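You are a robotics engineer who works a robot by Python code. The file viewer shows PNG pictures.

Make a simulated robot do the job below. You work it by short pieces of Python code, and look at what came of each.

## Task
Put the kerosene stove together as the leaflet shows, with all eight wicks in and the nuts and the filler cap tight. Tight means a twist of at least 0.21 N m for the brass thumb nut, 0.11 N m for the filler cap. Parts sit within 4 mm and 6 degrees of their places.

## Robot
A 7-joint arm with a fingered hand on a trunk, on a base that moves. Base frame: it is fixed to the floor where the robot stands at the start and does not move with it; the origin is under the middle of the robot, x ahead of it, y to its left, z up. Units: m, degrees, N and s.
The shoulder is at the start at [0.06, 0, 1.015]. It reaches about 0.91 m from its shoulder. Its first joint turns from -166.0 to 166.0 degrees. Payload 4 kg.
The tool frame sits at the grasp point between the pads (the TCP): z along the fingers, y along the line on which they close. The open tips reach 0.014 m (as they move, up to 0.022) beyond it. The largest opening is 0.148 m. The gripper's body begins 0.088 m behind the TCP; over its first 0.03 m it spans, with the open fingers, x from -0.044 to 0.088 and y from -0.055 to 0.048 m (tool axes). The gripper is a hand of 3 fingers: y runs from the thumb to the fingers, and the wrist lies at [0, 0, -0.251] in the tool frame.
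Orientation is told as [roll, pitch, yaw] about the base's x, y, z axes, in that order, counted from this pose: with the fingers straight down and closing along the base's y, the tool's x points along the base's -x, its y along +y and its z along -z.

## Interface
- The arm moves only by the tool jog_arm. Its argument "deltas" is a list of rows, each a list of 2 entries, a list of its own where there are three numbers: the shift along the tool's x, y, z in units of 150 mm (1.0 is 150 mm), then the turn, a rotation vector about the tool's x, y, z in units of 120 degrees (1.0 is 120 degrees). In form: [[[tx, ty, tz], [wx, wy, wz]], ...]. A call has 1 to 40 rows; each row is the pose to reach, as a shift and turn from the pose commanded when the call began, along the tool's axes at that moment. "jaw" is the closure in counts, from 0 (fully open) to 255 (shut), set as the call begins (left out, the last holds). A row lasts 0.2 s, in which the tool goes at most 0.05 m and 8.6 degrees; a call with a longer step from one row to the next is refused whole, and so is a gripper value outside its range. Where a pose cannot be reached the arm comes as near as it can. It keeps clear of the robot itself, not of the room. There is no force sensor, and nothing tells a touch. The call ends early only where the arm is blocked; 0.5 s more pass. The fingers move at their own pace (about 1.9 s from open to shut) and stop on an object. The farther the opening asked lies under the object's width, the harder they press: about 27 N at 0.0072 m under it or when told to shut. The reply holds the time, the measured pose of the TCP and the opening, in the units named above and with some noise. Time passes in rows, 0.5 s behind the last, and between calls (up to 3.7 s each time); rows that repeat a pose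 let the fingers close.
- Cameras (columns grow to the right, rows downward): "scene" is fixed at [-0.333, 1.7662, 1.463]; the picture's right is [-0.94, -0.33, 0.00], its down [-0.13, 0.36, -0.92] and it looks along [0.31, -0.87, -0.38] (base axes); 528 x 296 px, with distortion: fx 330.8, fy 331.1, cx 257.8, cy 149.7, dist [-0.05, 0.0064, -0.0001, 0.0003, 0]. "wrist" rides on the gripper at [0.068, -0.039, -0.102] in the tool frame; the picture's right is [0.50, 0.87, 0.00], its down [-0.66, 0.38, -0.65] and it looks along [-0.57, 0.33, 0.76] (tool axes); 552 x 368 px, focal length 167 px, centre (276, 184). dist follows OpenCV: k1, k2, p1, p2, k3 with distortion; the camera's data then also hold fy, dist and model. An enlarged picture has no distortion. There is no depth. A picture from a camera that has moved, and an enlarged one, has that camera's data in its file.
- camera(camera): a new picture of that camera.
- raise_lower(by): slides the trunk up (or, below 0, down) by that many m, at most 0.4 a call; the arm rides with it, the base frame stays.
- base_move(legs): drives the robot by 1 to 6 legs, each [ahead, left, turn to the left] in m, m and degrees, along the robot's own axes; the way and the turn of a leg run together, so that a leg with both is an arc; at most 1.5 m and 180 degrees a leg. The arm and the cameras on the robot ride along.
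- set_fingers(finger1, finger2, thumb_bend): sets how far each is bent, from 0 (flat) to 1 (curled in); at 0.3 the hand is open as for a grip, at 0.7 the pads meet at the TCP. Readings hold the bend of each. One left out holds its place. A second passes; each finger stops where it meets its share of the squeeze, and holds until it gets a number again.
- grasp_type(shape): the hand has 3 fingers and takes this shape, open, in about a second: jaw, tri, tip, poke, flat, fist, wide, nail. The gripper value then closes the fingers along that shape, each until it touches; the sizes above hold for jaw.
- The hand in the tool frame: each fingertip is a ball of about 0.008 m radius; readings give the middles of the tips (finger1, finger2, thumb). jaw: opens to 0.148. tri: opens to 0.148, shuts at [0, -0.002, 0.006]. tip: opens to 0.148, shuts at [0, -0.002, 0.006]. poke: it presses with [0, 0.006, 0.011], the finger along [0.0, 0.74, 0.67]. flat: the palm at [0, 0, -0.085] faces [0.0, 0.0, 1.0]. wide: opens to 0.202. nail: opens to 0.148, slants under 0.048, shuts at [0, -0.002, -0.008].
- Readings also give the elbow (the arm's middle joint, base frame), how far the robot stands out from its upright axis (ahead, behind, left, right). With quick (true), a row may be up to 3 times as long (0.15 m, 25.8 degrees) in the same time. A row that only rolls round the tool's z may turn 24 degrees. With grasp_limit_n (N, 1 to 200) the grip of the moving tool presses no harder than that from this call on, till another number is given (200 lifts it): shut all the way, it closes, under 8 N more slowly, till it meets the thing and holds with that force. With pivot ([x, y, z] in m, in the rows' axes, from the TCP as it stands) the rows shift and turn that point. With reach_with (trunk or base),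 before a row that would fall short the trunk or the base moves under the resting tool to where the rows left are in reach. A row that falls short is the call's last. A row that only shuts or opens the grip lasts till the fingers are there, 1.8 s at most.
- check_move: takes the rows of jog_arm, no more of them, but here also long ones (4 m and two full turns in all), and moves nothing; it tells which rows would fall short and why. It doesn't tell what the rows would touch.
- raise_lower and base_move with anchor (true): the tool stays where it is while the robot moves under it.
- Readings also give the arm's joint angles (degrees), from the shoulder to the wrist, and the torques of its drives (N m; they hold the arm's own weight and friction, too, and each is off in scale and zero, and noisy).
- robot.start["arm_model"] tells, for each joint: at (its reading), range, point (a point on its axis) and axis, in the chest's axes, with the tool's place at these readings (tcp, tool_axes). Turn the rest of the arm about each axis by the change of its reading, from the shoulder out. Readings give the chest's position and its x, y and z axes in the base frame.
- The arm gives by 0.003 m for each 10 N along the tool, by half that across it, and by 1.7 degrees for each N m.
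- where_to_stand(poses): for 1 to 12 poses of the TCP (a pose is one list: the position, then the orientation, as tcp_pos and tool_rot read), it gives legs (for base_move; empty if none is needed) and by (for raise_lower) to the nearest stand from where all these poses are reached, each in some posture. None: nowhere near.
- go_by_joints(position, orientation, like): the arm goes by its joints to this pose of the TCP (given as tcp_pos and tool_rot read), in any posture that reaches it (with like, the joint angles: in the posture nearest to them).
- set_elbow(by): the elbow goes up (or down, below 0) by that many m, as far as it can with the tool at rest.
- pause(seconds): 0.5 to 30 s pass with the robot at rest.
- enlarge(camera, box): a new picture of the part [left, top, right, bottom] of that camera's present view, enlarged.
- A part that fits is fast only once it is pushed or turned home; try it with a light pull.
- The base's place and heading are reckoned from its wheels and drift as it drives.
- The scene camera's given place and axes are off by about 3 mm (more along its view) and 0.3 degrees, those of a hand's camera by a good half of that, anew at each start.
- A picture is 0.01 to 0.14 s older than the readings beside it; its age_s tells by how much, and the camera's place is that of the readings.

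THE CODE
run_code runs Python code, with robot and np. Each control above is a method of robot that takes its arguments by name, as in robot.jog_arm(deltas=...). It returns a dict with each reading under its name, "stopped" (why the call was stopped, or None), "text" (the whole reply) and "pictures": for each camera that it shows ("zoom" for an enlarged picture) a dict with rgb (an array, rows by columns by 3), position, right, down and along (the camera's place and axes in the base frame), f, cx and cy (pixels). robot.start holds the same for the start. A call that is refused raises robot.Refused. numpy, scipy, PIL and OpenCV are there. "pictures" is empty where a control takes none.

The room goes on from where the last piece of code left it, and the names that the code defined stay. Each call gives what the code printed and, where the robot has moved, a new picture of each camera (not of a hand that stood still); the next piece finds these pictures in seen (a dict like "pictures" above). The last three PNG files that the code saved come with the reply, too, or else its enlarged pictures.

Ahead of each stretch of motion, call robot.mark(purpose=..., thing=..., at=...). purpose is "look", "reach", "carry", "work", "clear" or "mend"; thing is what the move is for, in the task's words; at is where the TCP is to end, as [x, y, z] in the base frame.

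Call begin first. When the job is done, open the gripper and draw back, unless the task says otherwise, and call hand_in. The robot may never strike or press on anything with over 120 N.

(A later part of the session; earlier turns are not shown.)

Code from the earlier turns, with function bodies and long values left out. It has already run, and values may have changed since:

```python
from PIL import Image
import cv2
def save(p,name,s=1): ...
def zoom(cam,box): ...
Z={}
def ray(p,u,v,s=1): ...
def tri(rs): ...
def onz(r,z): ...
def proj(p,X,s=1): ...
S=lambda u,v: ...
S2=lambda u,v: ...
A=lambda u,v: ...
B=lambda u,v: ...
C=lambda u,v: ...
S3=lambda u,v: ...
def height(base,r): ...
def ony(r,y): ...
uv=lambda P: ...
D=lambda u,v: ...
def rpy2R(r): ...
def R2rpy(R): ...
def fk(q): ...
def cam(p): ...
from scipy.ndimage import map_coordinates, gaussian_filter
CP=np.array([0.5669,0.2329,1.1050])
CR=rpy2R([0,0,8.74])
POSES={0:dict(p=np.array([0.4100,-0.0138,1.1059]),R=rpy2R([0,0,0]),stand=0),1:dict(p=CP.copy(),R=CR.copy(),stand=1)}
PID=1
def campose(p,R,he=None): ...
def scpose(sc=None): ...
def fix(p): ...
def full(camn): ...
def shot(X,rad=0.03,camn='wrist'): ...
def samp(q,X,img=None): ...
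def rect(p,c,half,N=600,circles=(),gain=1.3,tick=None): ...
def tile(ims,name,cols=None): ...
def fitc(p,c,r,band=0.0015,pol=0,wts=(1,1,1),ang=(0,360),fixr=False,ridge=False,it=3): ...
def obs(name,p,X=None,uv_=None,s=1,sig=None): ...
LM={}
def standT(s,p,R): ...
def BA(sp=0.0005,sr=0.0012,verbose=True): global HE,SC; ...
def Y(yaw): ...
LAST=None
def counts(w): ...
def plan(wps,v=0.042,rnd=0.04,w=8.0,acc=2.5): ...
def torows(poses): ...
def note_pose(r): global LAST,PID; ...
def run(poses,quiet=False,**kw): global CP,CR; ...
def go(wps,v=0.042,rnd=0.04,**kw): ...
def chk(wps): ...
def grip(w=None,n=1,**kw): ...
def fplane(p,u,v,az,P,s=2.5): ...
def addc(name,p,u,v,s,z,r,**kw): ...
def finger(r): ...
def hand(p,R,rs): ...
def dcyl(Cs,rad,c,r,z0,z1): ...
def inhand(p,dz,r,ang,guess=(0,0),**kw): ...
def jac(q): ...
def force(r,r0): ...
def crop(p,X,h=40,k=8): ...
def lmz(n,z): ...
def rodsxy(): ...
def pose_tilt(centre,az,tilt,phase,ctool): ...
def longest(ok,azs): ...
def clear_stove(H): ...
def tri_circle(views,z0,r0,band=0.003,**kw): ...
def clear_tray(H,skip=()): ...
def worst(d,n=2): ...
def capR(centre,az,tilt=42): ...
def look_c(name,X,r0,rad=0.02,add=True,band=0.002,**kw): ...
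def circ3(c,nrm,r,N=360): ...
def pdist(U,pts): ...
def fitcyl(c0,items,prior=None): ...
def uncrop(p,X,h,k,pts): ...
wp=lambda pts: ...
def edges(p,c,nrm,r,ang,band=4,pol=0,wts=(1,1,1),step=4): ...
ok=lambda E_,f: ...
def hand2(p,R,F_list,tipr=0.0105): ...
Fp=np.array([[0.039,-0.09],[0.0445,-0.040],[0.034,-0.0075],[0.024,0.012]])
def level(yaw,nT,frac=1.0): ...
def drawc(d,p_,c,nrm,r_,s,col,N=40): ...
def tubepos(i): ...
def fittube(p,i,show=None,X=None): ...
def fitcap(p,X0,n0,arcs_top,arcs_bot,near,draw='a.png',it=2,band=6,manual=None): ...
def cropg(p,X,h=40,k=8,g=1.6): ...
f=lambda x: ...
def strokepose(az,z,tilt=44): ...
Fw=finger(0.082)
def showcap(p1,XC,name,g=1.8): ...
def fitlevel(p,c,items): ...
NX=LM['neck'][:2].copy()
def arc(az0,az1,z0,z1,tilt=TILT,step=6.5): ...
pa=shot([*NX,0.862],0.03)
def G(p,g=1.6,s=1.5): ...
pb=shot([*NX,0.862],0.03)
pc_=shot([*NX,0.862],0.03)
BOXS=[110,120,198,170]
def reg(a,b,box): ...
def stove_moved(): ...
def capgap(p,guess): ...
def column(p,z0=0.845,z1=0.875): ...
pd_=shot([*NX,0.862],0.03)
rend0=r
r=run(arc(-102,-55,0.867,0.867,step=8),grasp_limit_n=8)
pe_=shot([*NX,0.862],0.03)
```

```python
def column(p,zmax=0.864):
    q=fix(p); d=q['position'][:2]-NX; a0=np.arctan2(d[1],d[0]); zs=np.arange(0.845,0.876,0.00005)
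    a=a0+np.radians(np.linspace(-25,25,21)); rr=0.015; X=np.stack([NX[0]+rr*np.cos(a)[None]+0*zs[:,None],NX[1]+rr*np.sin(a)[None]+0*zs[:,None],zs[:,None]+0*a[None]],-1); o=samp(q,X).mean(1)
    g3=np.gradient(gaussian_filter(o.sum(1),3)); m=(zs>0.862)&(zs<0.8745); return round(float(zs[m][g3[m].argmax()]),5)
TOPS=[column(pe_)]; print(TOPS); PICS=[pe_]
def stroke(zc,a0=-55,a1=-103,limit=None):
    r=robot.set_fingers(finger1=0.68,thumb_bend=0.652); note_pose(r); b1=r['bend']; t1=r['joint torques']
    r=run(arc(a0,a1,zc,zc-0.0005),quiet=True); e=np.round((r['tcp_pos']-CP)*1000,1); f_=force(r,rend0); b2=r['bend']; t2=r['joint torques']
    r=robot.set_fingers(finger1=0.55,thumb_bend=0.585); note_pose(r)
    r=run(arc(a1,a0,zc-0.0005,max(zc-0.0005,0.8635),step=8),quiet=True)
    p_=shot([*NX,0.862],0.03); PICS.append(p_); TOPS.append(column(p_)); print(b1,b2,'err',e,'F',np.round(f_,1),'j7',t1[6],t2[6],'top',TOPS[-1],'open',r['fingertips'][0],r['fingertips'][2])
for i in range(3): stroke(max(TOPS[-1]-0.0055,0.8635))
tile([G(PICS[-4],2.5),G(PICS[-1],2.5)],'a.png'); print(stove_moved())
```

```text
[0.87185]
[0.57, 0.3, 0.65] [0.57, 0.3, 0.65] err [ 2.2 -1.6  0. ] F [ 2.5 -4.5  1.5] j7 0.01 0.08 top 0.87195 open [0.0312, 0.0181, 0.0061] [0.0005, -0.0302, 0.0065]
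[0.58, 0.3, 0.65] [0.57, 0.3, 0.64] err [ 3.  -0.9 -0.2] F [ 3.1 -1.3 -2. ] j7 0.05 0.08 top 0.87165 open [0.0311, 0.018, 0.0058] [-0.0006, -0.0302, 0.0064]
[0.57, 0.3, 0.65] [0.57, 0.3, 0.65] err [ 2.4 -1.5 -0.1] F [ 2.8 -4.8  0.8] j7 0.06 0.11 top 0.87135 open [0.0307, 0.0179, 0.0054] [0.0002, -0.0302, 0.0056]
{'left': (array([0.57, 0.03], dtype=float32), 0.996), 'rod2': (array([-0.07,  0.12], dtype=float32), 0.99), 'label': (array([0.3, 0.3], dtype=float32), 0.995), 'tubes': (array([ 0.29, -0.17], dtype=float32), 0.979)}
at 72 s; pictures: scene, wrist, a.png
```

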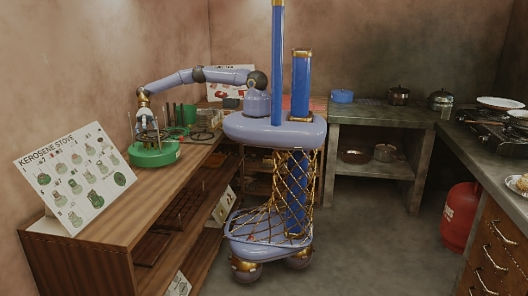

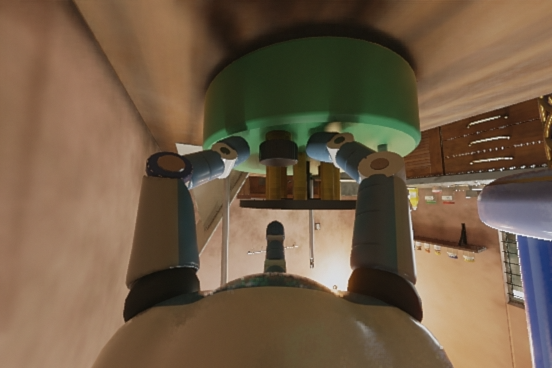

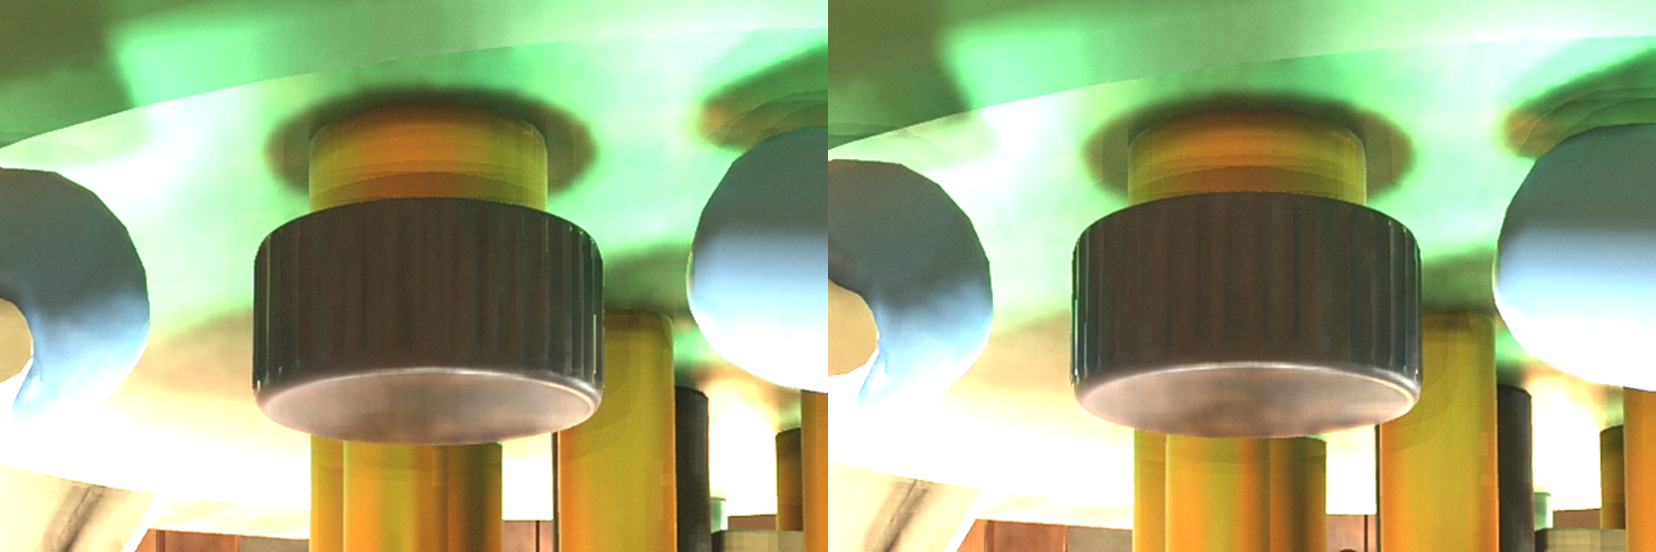

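```python
TF1=np.array([0.0309,0.0180,0.0058]); TTH=np.array([0.0,-0.0302,0.006]); AZ=-76
RL=strokepose(AZ,0.866)[1]
def orbit(tip,azs,rho,z): return [(np.array([NX[0]+r_*np.cos(np.radians(a)),NX[1]+r_*np.sin(np.radians(a)),z])-RL@tip,RL) for a,r_ in zip(azs,np.broadcast_to(rho,len(azs)))]
def loop(z,rho=0.0203,gf=20,gn=48):
    a=np.linspace(AZ+90+gf,AZ+90-gn,7); b=np.linspace(AZ-90+gn,AZ-90-gf,7)
    return orbit(TTH,[a[0]+6]+list(a)+[a[-1]-6],[0.0245]+[rho]*7+[0.0245],z)+orbit(TF1,[b[0]+6]+list(b)+[b[-1]-6],[0.0245]+[rho]*7+[0.0245],z)
L_=loop(0.8655); F31=finger(0.0357); F30=finger(0.0302)
print([worst(clear_stove(hand2(p_,R_,[F31,Fw,F30])),1)[0] for p_,R_ in L_][::2])
print(np.round(np.linalg.norm(np.diff([p_ for p_,_ in L_+L_[:1]],axis=0),axis=1)*1000,1))
neutral=(np.array([*NX,0.8655])-RL@(TF1+TTH)/2,RL)
r=run(plan([neutral])+L_[:5],quiet=False); rmid=r; print(r['fingertips'],r['bend'])
G(shot([*NX,0.862],0.035),2,2).save('a.png')
```

```text
[('tank', np.float64(5.1)), ('tank', np.float64(5.1)), ('tank', np.float64(5.1)), ('tank', np.float64(5.1)), ('tank', np.float64(5.1)), ('tank', np.float64(12.8)), ('tank', np.float64(9.5)), ('tank', np.float64(8.7)), ('tank', np.float64(8.7))]
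[ 4.8  4.   4.   4.   4.   4.   4.   4.8 28.5  4.8  4.   4.   4.   4.   4.   4.   4.8 13.4]
pid 38 rows 10 t 74.0 CP [0.7253 0.4484 0.8803] err [0.2 0.3 1. ] [-0.2  0.1  0.1] w 0.042 q [32.1, 77.6, 60.1, 77.2, -19.5, 50.5, -146.5] tq [-0.15, -12.43, 6.48, -3.2, 0.54, 0.1, 0.09] trunk 0.02
[[0.0307, 0.0179, 0.0054], [-0.0711, 0.0412, 0.0059], [-0.0004, -0.0301, 0.0069]] [0.55, 0.3, 0.58]
at 74 s; pictures: scene, wrist, a.png
```

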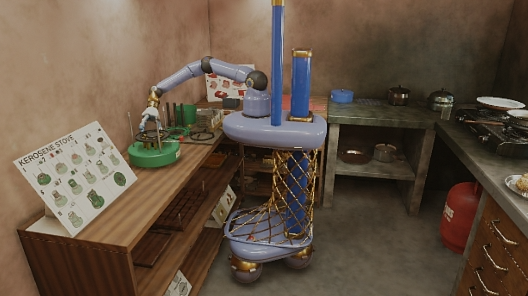

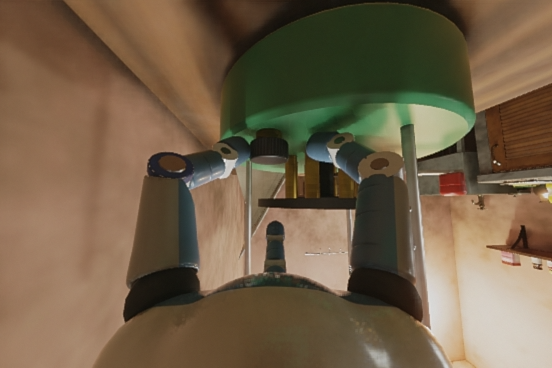

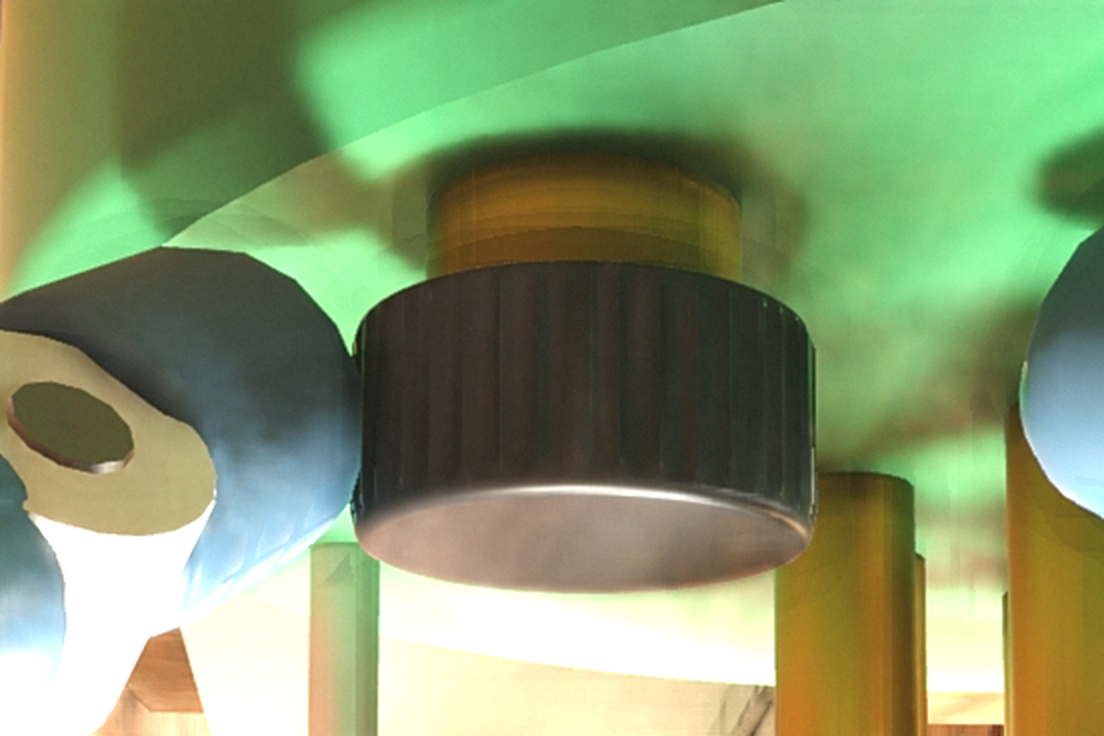

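```python
L_=loop(0.8655,0.0183)
r=run([L_[4]]+L_[5:14]); print(r['fingertips'],r['bend'],force(r,rmid))
pm=shot([*NX,0.862],0.035); print(column(pm))
r=run(L_[14:]+[neutral]); print(force(r,rmid)); rneu=r
pn1=shot([*NX,0.862],0.035); print(column(pn1))
tile([G(pm,2),G(pn1,2)],'a.png')
```

```text
pid 39 rows 10 t 76.4 CP [0.7438 0.4556 0.882 ] err [ 0.3 -0.1  2.3] [-0.2  0.  -0.1] w 0.0445 q [29.3, 78.9, 60.1, 71.3, -19.3, 53.3, -146.8] tq [-1.26, -12.76, 7.9, -3.33, 0.84, -0.49, 0.05] trunk 0.02
[[0.0343, 0.0187, 0.0063], [-0.0711, 0.0412, 0.0059], [-0.0004, -0.0301, 0.0069]] [0.53, 0.3, 0.58] [-1.6187 -2.8587 -0.2671]
0.87055
pid 40 rows 5 t 77.7 CP [0.7325 0.4563 0.8812] err [-0.6 -1.   1.6] [ 0.  -0.2 -0.2] w 0.0422 q [30.8, 78.1, 60.1, 75.3, -19.4, 50.7, -146.3] tq [-0.67, -12.66, 7.14, -3.81, 0.59, 0.1, 0.02] trunk 0.02
[-0.0346 -0.3781 -0.5593]
0.8706
at 78 s; pictures: scene, wrist, a.png
```

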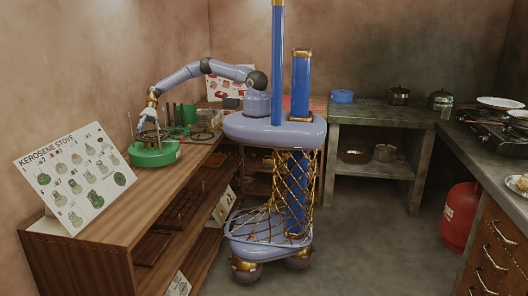

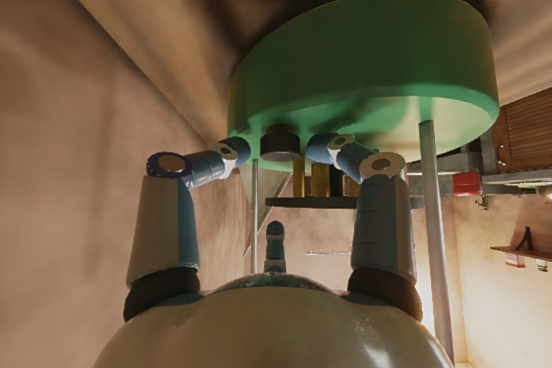

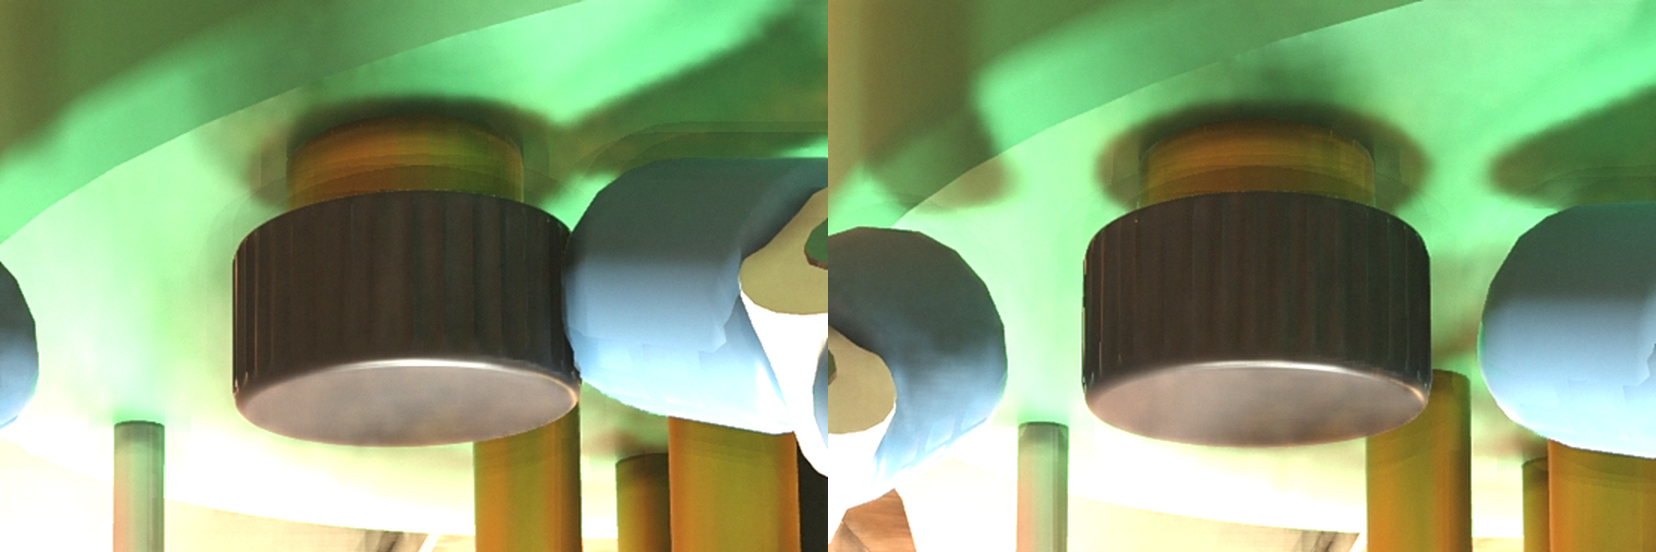

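```python
LT=[column(pn1)]; LP=[pn1]
for i in range(6):
    z=max(LT[-1]-0.0062,0.8625)
    r=run(loop(z,0.0183)+[neutral],quiet=True); p_=shot([*NX,0.862],0.035); LT.append(column(p_)); LP.append(p_); print(LT[-1],r['fingertips'])
    if LT[-2]-LT[-1]<0.0006: break
tile([G(LP[-2],2),G(LP[-1],2)],'a.png'); print(stove_moved())
```

```text
0.86945 [[0.0307, 0.0216, 0.0058], [-0.0711, 0.0412, 0.0059], [-0.0004, -0.0301, 0.0069]]
0.86875 [[0.0299, 0.0222, 0.0074], [-0.0711, 0.0412, 0.0059], [0.0003, -0.0301, 0.005]]
0.86855 [[0.0287, 0.0233, 0.0065], [-0.0711, 0.0412, 0.0059], [-0.0002, -0.0296, 0.0062]]
{'left': (array([0.57, 0.05], dtype=float32), 0.996), 'rod2': (array([-0.06,  0.11], dtype=float32), 0.992), 'label': (array([0.27, 0.29], dtype=float32), 0.995), 'tubes': (array([ 0.36, -0.09], dtype=float32), 0.984)}
at 90 s; pictures: scene, wrist, a.png
```

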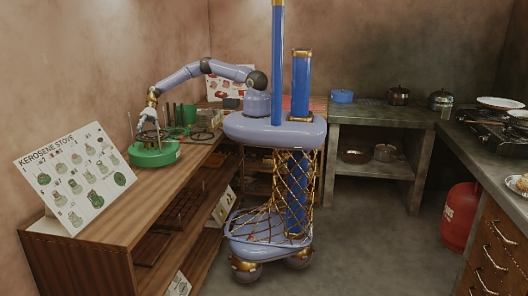

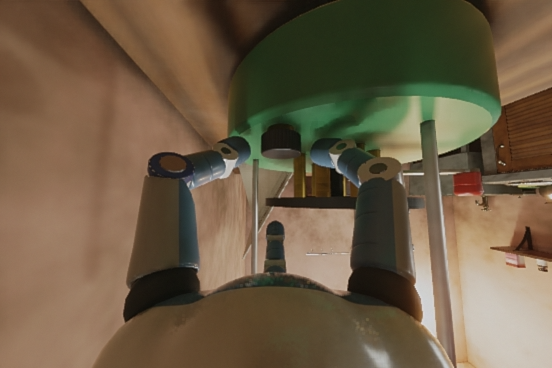

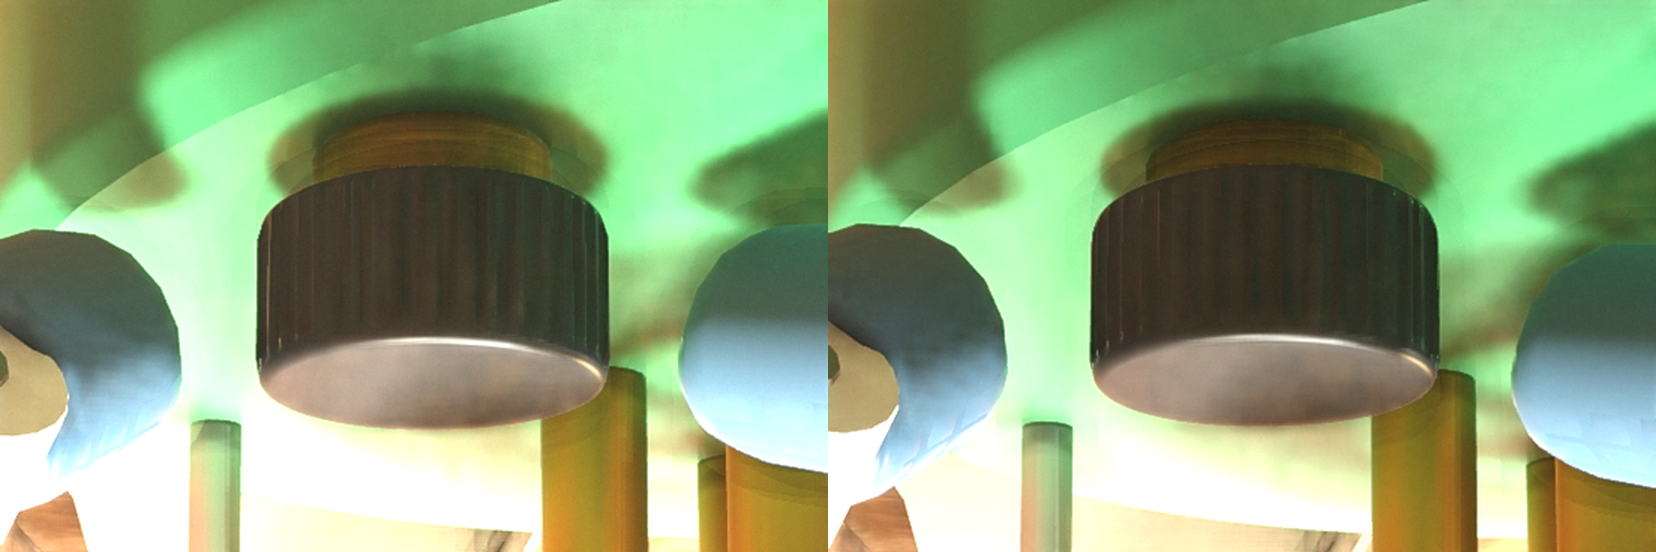

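```python
def gap(p):
    q=fix(p); d=q['position'][:2]-NX; a0=np.arctan2(d[1],d[0]); zs=np.arange(0.844,0.876,0.00005); a=a0+np.radians(np.linspace(-20,20,21)); rr=0.0102
    X=np.stack([NX[0]+rr*np.cos(a)[None]+0*zs[:,None],NX[1]+rr*np.sin(a)[None]+0*zs[:,None],zs[:,None]+0*a[None]],-1); o=samp(q,X).mean(1)
    s=gaussian_filter((o[:,0]-o[:,1])/(o[:,0]+o[:,1]),2); zb=zs[np.argmax(s>0.03)]
    return round((column(p)-zb)*1000,2)
print([gap(p_) for p_ in PICS],[gap(p_) for p_ in LP])
GP=[gap(LP[-1])]
for i in range(6):
    TF1=np.array(LAST['fingertips'][0]); z=0.8625
    r=run(loop(z,0.018)+[neutral],quiet=True); p_=shot([*NX,0.862],0.035); GP.append(gap(p_)); LP.append(p_); print(GP[-1],column(p_),r['fingertips'])
    if GP[-2]-GP[-1]<0.3: break
tile([G(LP[-2],2),G(LP[-1],2)],'a.png'); print(stove_moved())
```

```text
[np.float64(22.9), np.float64(22.6), np.float64(22.25), np.float64(22.0)] [np.float64(21.1), np.float64(20.25), np.float64(19.9), np.float64(19.1)]
18.3 0.86805 [[0.0291, 0.0256, 0.0077], [-0.0711, 0.0412, 0.0059], [-0.0002, -0.0296, 0.0062]]
17.6 0.86705 [[0.0292, 0.0271, 0.0078], [-0.0711, 0.0412, 0.0059], [-0.0002, -0.0296, 0.0062]]
17.4 0.86715 [[0.0301, 0.0292, 0.0093], [-0.0711, 0.0412, 0.0059], [-0.0002, -0.0296, 0.0062]]
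{'left': (array([0.59, 0.06], dtype=float32), 0.996), 'rod2': (array([-0.03,  0.1 ], dtype=float32), 0.992), 'label': (array([0.27, 0.29], dtype=float32), 0.995), 'tubes': (array([ 0.33, -0.08], dtype=float32), 0.984)}
at 103 s; pictures: scene, wrist, a.png
```

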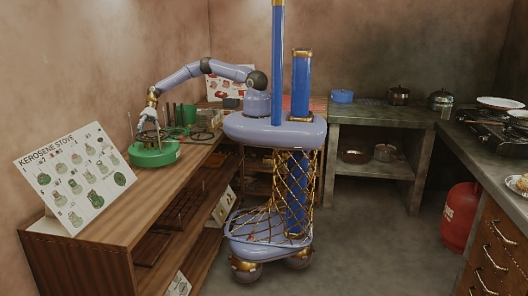

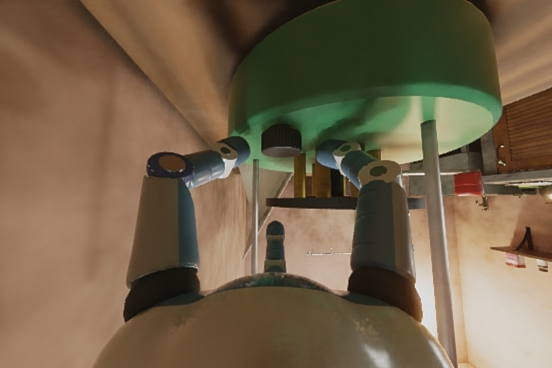

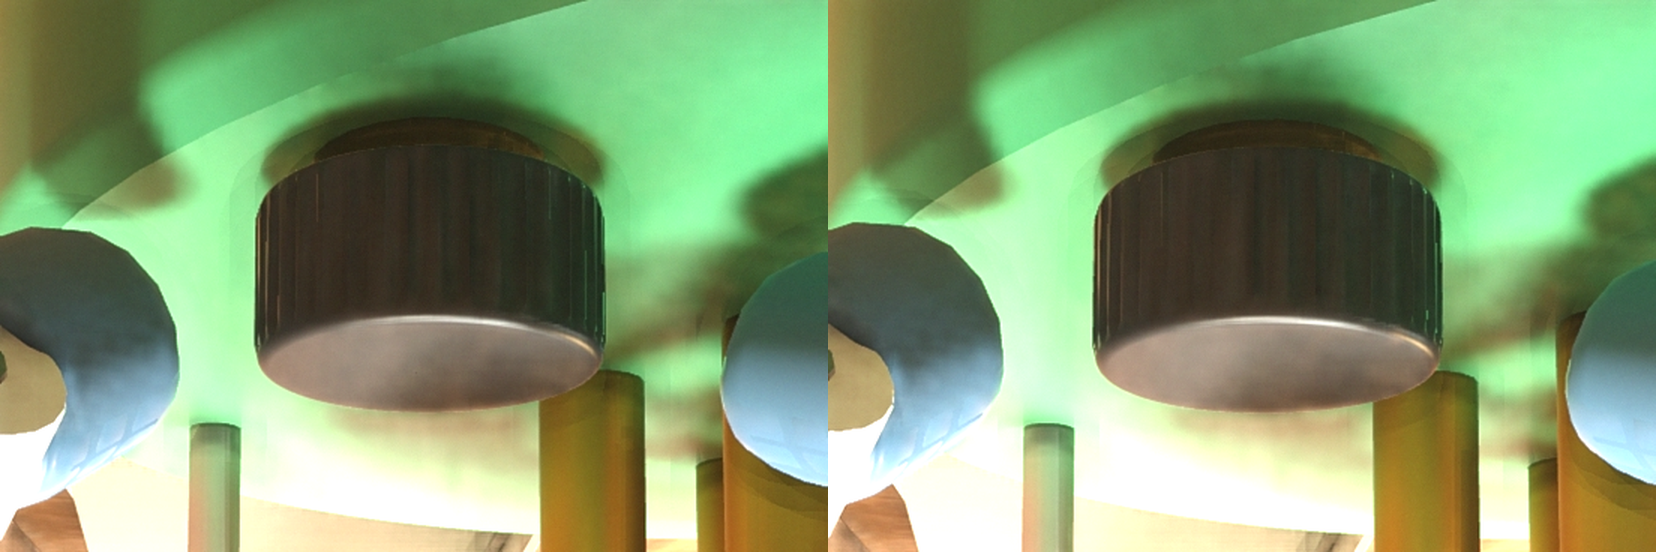

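```python
def unwrap(p,ztop=None,ctr=None):
    q=fix(p); ctr=NX if ctr is None else ctr; ztop=ztop or column(p); d=q['position'][:2]-ctr; a0=np.degrees(np.arctan2(d[1],d[0])); az=np.arange(np.round(a0)-60,np.round(a0)+60,0.25)
    zs=np.linspace(ztop-0.011,ztop-0.002,40); a=np.radians(az)
    X=np.stack([ctr[0]+0.015*np.cos(a)[None]+0*zs[:,None],ctr[1]+0.015*np.sin(a)[None]+0*zs[:,None],zs[:,None]+0*a[None]],-1); I=samp(q,X).sum(-1)
    s=I.mean(0); return az,(s-gaussian_filter(s,24))/gaussian_filter(s,24),I
def strip(ps,name):
    ims=[]
    for p_ in ps:
        az,s,I=unwrap(p_); row=np.full(640,0.); j=((az+150)*4).astype(int); m=(j>=0)&(j<640); row[j[m]]=s[m]
        ims.append(Image.fromarray(np.clip(128+np.tile(row,(50,1))*700,0,255).astype(np.uint8)).resize((1280,50)).convert('RGB'))
    tile(ims,name,1)
strip([pa]+PICS+LP,'a.png')
```

```text
at 103 s; pictures: a.png
```

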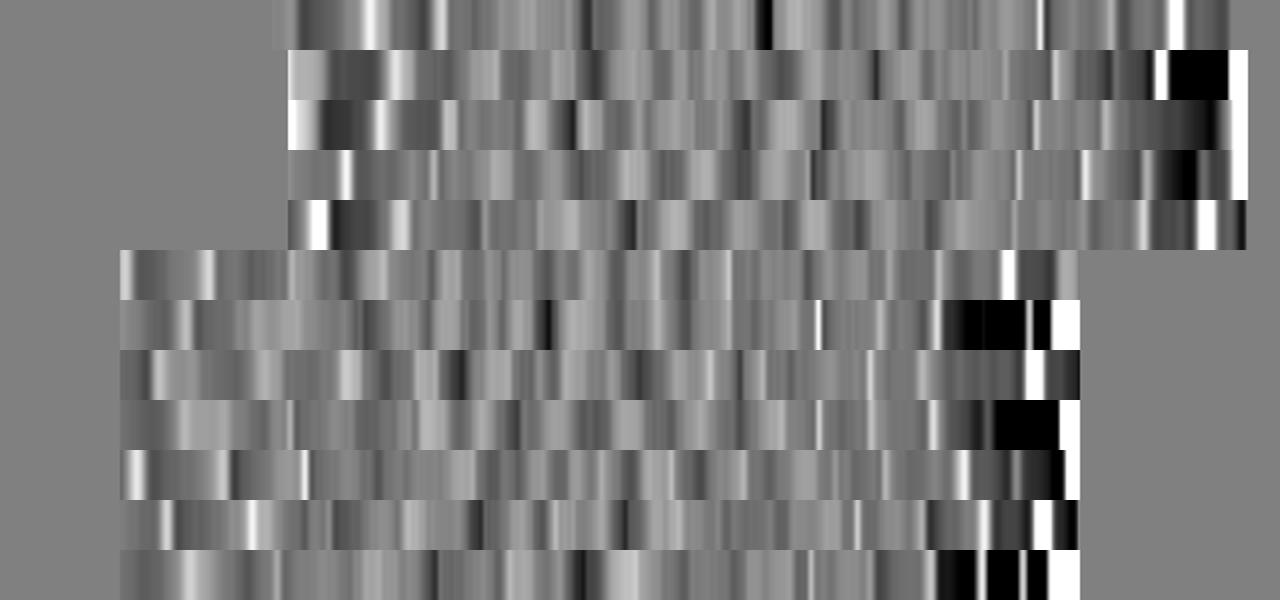

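```python
CT2=np.array([0.0098,-0.004,0.0088]); zc=0.8622
r=run(plan([strokepose(-56,0.863)]),grasp_limit_n=20); rA=r
pA=shot([*NX,0.862],0.03); print(gap(pA),r['fingertips'])
r=robot.set_fingers(finger1=0.68,thumb_bend=0.652); note_pose(r); print(r['bend'],r['fingertips'],r['joint torques'],force(r,rA))
pB=shot([*NX,0.862],0.03)
r=run(arc(-56,-80,zc,zc,step=5)); print(r['bend'],r['fingertips'],force(r,rneu))
pC=shot([*NX,0.862],0.03)
tile([G(pB,2),G(pC,2)],'a.png'); print(stove_moved())
```

```text
pid 47 rows 5 t 104.3 CP [0.7324 0.4502 0.8766] err [ 1.3 -0.5  0.6] [ 0.1  0.2 -0.1] w 0.0515 q [20.3, 85.1, 61.5, 50.8, -21.5, 76.8, -162.7] tq [-0.26, -14.11, 5.64, -3.32, 0.64, 0.22, 0.11] trunk 0.02
17.45 [[0.0301, 0.0292, 0.0093], [-0.0711, 0.0412, 0.0059], [-0.0002, -0.0296, 0.0062]]
[0.58, 0.3, 0.66] [[0.0239, 0.0151, 0.0111], [-0.0711, 0.0412, 0.0059], [-0.0006, -0.017, 0.0073]] [-1.83, -13.33, 6.21, -1.18, 1.09, 1.29, 0.07] [ 4.9102 -0.6164 -0.786 ]
pid 49 rows 6 t 107.2 CP [0.7332 0.4499 0.8758] err [1.9 0.2 2.2] [-0.1 -0.1  0. ] w 0.0253 q [32.3, 77.3, 59.1, 78.3, -18.9, 46.4, -144.3] tq [-1.91, -11.31, 7.06, 0.45, 0.81, 0.94, 0.18] trunk 0.02
[0.58, 0.3, 0.64] [[0.0238, 0.0151, 0.0104], [-0.0711, 0.0412, 0.0059], [0.0005, -0.0175, 0.005]] [ 4.1793 -1.6387  1.305 ]
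{'left': (array([0.62, 0.04], dtype=float32), 0.996), 'rod2': (array([-0.04,  0.09], dtype=float32), 0.991), 'label': (array([0.31, 0.3 ], dtype=float32), 0.995), 'tubes': (array([ 0.3, -0.1], dtype=float32), 0.981)}
at 107 s; pictures: scene, wrist, a.png
```

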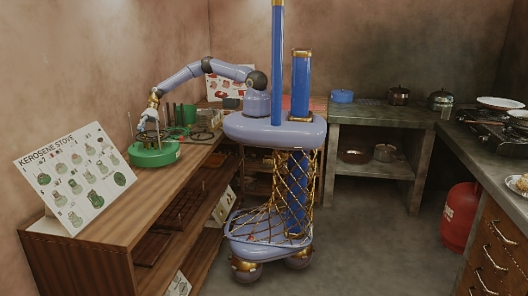

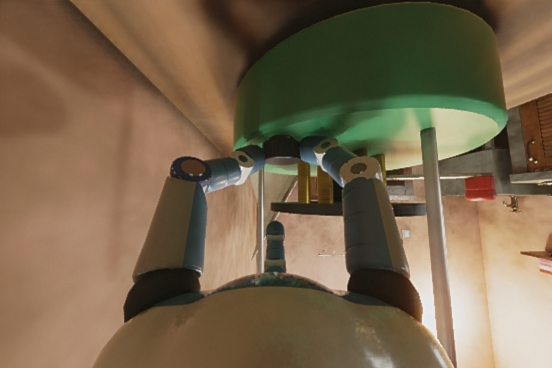

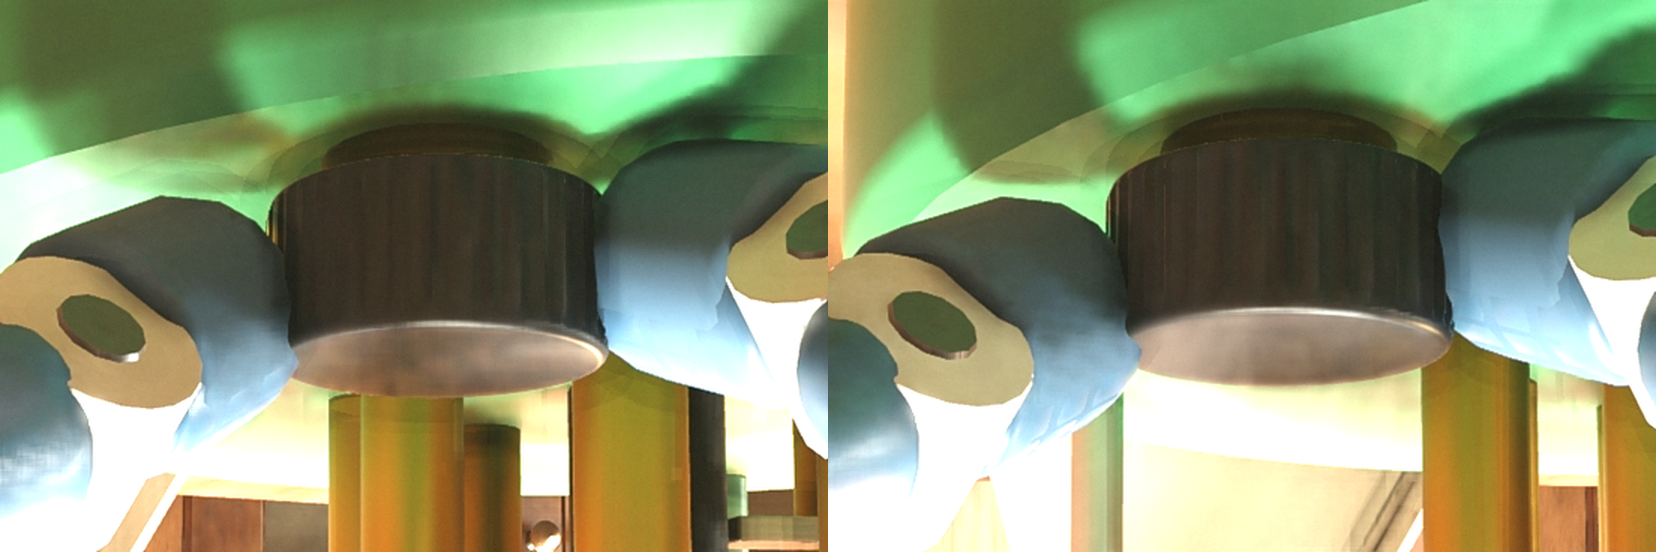

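```python
r=run(arc(-80,-102,zc,zc,step=5)); print(r['bend'],r['fingertips'],force(r,rend0))
def j7avg(n=3):
    v=[LAST['joint torques']]+[robot.pause(seconds=0.5)['joint torques'] for i in range(n)]; v=np.array(v); print('j7',v[:,6]); return v.mean(0)
tq=j7avg(2); print(tq, rend0['joint torques'])
pD=shot([*NX,0.862],0.03)
tile([G(pC,2),G(pD,2)],'a.png'); print(stove_moved())
print('j7 at rest',np.mean([POSES[i]['r']['joint torques'][6] for i in POSES if 'r' in POSES[i] and i<47]),np.std([POSES[i]['r']['joint torques'][6] for i in POSES if 'r' in POSES[i] and i<47]))
```

```text
pid 50 rows 6 t 108.8 CP [0.7337 0.4493 0.8758] err [ 0.1 -2.9  0.6] [-0.4  0.2  0.1] w 0.0254 q [35.2, 68.2, 53.4, 96.7, -15.5, 19.6, -127.3] tq [-4.12, -10.64, 8.09, -2.3, 0.68, -0.24, 0.14] trunk 0.02
[0.59, 0.3, 0.65] [[0.0245, 0.0123, 0.0098], [-0.0711, 0.0412, 0.0059], [0.0002, -0.0208, 0.0073]] [-0.9179 -7.9695  3.339 ]
j7 [0.14 0.11 0.17]
[ -3.8933 -10.8133   8.5833  -2.2933   0.6567  -0.1733   0.14  ] [-0.12, -11.47, 6.59, -3.87, 0.33, -0.05, 0.07]
{'left': (array([0.57, 0.  ], dtype=float32), 0.984), 'rod2': (array([-0.06,  0.11], dtype=float32), 0.991), 'label': (array([0.31, 0.34], dtype=float32), 0.995), 'tubes': (array([ 0.34, -0.07], dtype=float32), 0.98)}
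j7 at rest 0.048444444444444436 0.0392686222238319
at 110 s; pictures: scene, wrist, a.png
```

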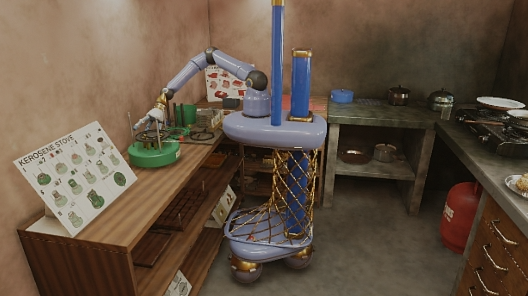

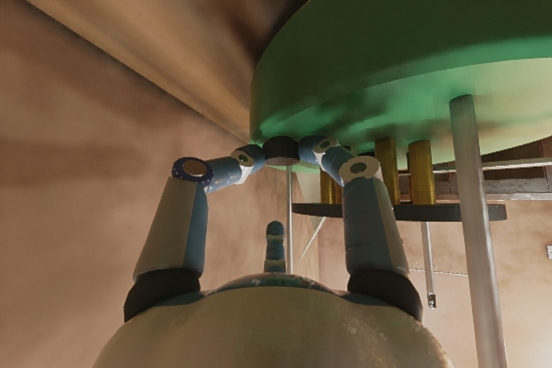

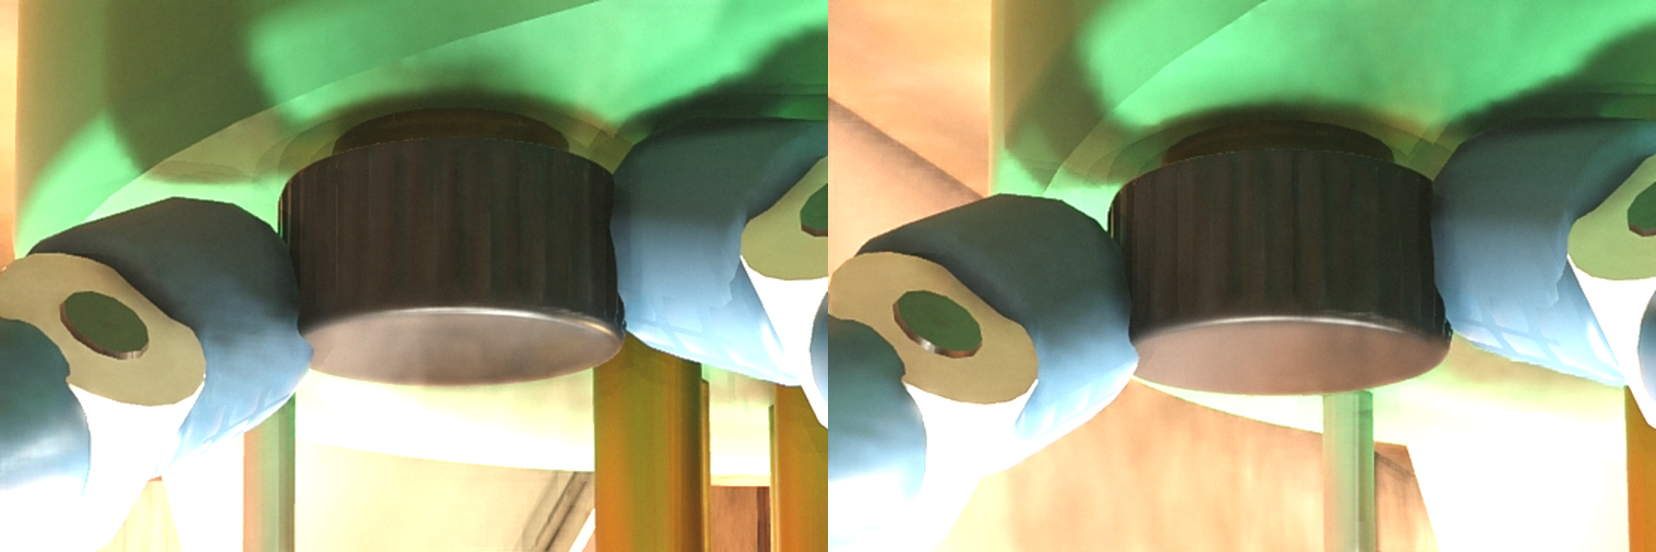

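```python
r=robot.set_fingers(finger1=0.55,thumb_bend=0.585); note_pose(r); print(r['joint torques'])
r=run(arc(-102,-56,0.863,0.863,step=8)); rA=r
pA2=shot([*NX,0.862],0.03); print(gap(pA2))
r=robot.set_fingers(finger1=0.68,thumb_bend=0.652); note_pose(r); print(r['bend'],r['fingertips'],r['joint torques'],force(r,rA))
pB=shot([*NX,0.862],0.03)
r=run(arc(-56,-87,zc,zc,step=5)); print(r['bend'],r['fingertips'],force(r,rneu)); j7avg(2)
pC=shot([*NX,0.862],0.03)
tile([G(pB,3),G(pC,3)],'a.png'); print(stove_moved())
```

```text
[1.23, -10.9, 4.97, -5.34, -0.07, -0.61, -0.11]
pid 52 rows 7 t 113.0 CP [0.7324 0.4502 0.8766] err [ 0.3 -1.1  1.3] [0.  0.3 0.1] w 0.0447 q [20.4, 85.4, 62.2, 50.9, -22.3, 77.0, -162.4] tq [0.11, -14.43, 6.11, -3.43, 0.61, 0.16, 0.1] trunk 0.02
17.35
[0.58, 0.3, 0.64] [[0.0235, 0.0151, 0.0097], [-0.0711, 0.0412, 0.0059], [0.0, -0.0169, 0.0045]] [-0.54, -13.67, 5.86, -0.47, 0.96, 1.36, 0.09] [ 5.2426  0.4185 -0.6262]
pid 54 rows 8 t 116.4 CP [0.7334 0.4497 0.8758] err [-0.5 -3.3  1.3] [-0.1 -0.1  0. ] w 0.0256 q [34.8, 75.0, 58.4, 85.1, -19.2, 38.1, -138.4] tq [-3.94, -10.38, 8.95, -0.85, 0.93, -0.29, 0.11] trunk 0.02
[0.58, 0.3, 0.66] [[0.0237, 0.0119, 0.0095], [-0.0711, 0.0412, 0.0059], [0.0001, -0.0204, 0.0097]] [-0.2806 -7.4689  3.3269]
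j7 [0.11 0.1  0.1 ]
{'left': (array([0.61, 0.02], dtype=float32), 0.997), 'rod2': (array([-0.04,  0.13], dtype=float32), 0.991), 'label': (array([0.3 , 0.31], dtype=float32), 0.995), 'tubes': (array([ 0.32, -0.07], dtype=float32), 0.977)}
at 117 s; pictures: scene, wrist, a.png
```

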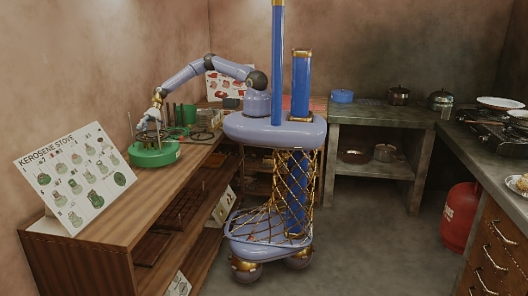

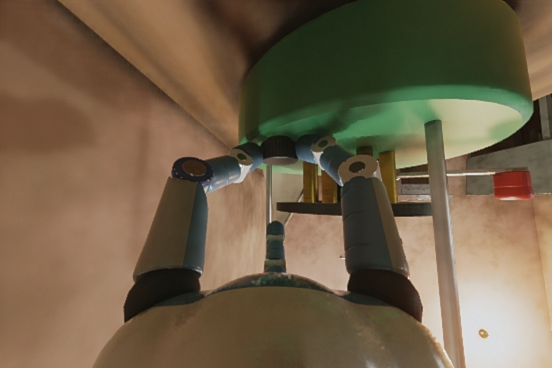

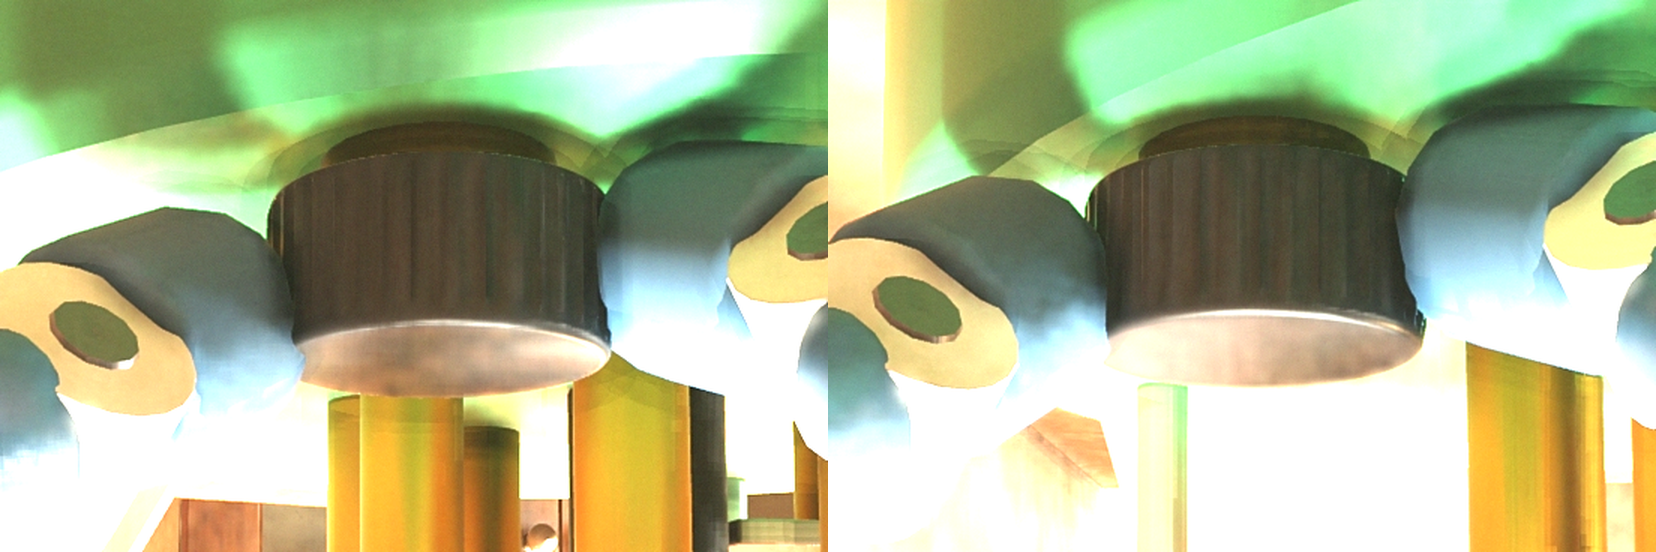

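```python
def fixedshot(): 
    p_=zoom('wrist',[236,120,328,181.33]); p_['pid']=PID; return p_
seq=[fixedshot()]
for az in (-90,-93,-96):
    r=run([strokepose(az,zc)],quiet=True); print(r['joint torques'],r['fingertips']); seq.append(fixedshot())
ims=[Image.fromarray(np.clip(p_['rgb'][130:200,150:410]*4.0,0,255).astype(np.uint8)).resize((1300,210),Image.BICUBIC) for p_ in seq]
tile(ims,'a.png',1)
```

```text
[-3.68, -10.99, 9.18, -1.22, 0.92, -0.12, 0.1] [[0.0249, 0.013, 0.0098], [-0.0711, 0.0412, 0.0059], [-0.0002, -0.0195, 0.0067]]
[-3.31, -11.29, 8.21, -1.7, 0.79, -0.1, 0.16] [[0.0249, 0.013, 0.0098], [-0.0711, 0.0412, 0.0059], [-0.0002, -0.0195, 0.0067]]
[-2.61, -11.45, 7.78, -1.68, 0.71, -0.12, 0.21] [[0.0249, 0.013, 0.0098], [-0.0711, 0.0412, 0.0059], [-0.0002, -0.0195, 0.0067]]
at 119 s; pictures: scene, wrist, a.png
```

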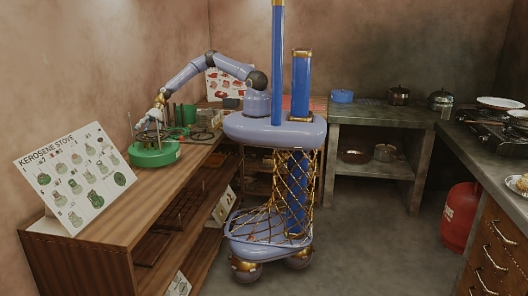

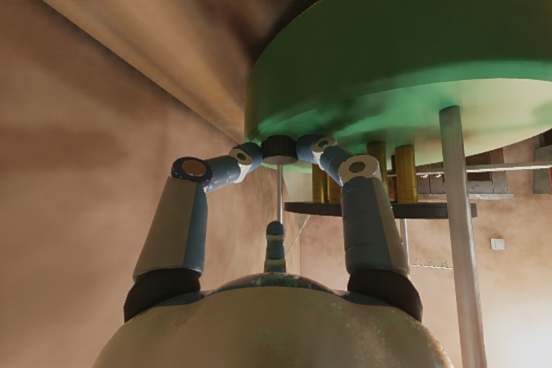

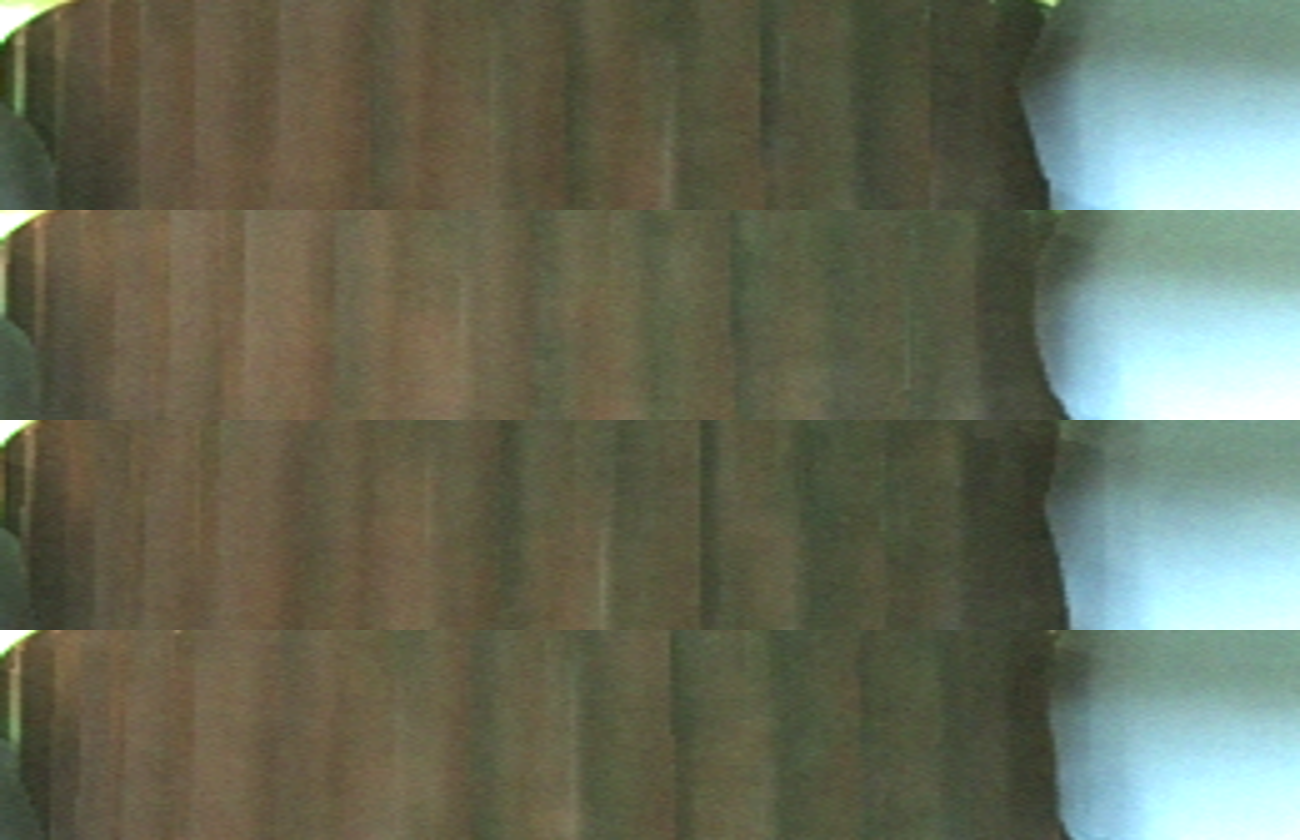

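```python
r=robot.set_fingers(finger1=0.55,thumb_bend=0.585); note_pose(r)
CT2=np.array([0.0098,-0.004,0.0088])-0.0025*np.array([-0.866*0.72,0.5*0.72,0.695])
zc=0.8615
r=run(arc(-96,-62,0.863,0.8625,step=8),grasp_limit_n=200); rA=r; b0=j7avg(2)
pA3=shot([*NX,0.862],0.03); print(gap(pA3))
r=robot.set_fingers(finger1=0.70,thumb_bend=0.66); note_pose(r); print(r['bend'],r['fingertips'],r['joint torques'],force(r,rA))
pB=fixedshot()
r=run(arc(-62,-95,zc,zc,step=5)); print(r['bend'],r['fingertips'],force(r,rend0)); j7avg(3)
pC=fixedshot()
tile([G(pB,2.5),G(pC,2.5)],'a.png'); print(stove_moved())
```

```text
pid 59 rows 6 t 122.1 CP [0.7314 0.4524 0.8761] err [-0.9  0.1  3. ] [0.1 0.4 0.1] w 0.0403 q [24.4, 83.5, 62.3, 59.4, -21.9, 69.1, -156.9] tq [0.37, -12.46, 4.52, -4.18, -0.13, -0.25, -0.15] trunk 0.02
j7 [-0.15 -0.02  0.  ]
17.55
[0.56, 0.3, 0.66] [[0.0242, 0.0189, 0.0108], [-0.0711, 0.0412, 0.0059], [0.0001, -0.0129, 0.0043]] [-2.4, -11.99, 5.72, 0.95, 0.79, 1.83, 0.1] [ 9.4173 -1.0046 -2.1141]
pid 61 rows 8 t 126.4 CP [0.7338 0.452  0.8751] err [ 0.5 -0.4  1.1] [ 0.1  0.1 -0.1] w 0.0255 q [35.4, 72.4, 56.6, 91.1, -18.7, 28.1, -131.6] tq [-1.3, -11.32, 7.2, -2.39, 0.4, 0.3, -0.02] trunk 0.02
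[0.57, 0.3, 0.66] [[0.0242, 0.0167, 0.0103], [-0.0711, 0.0412, 0.0059], [0.001, -0.0152, 0.0058]] [ 1.6764 -1.4162  0.1481]
j7 [-0.02  0.05  0.03  0.05]
{'left': (array([ 2.67, -0.19], dtype=float32), 0.977), 'rod2': (array([-0.03,  0.52], dtype=float32), 0.958), 'label': (array([1.17, 1.43], dtype=float32), 0.982), 'tubes': (array([ 1.73, -0.06], dtype=float32), 0.952)}
at 128 s; pictures: scene, wrist, a.png
```

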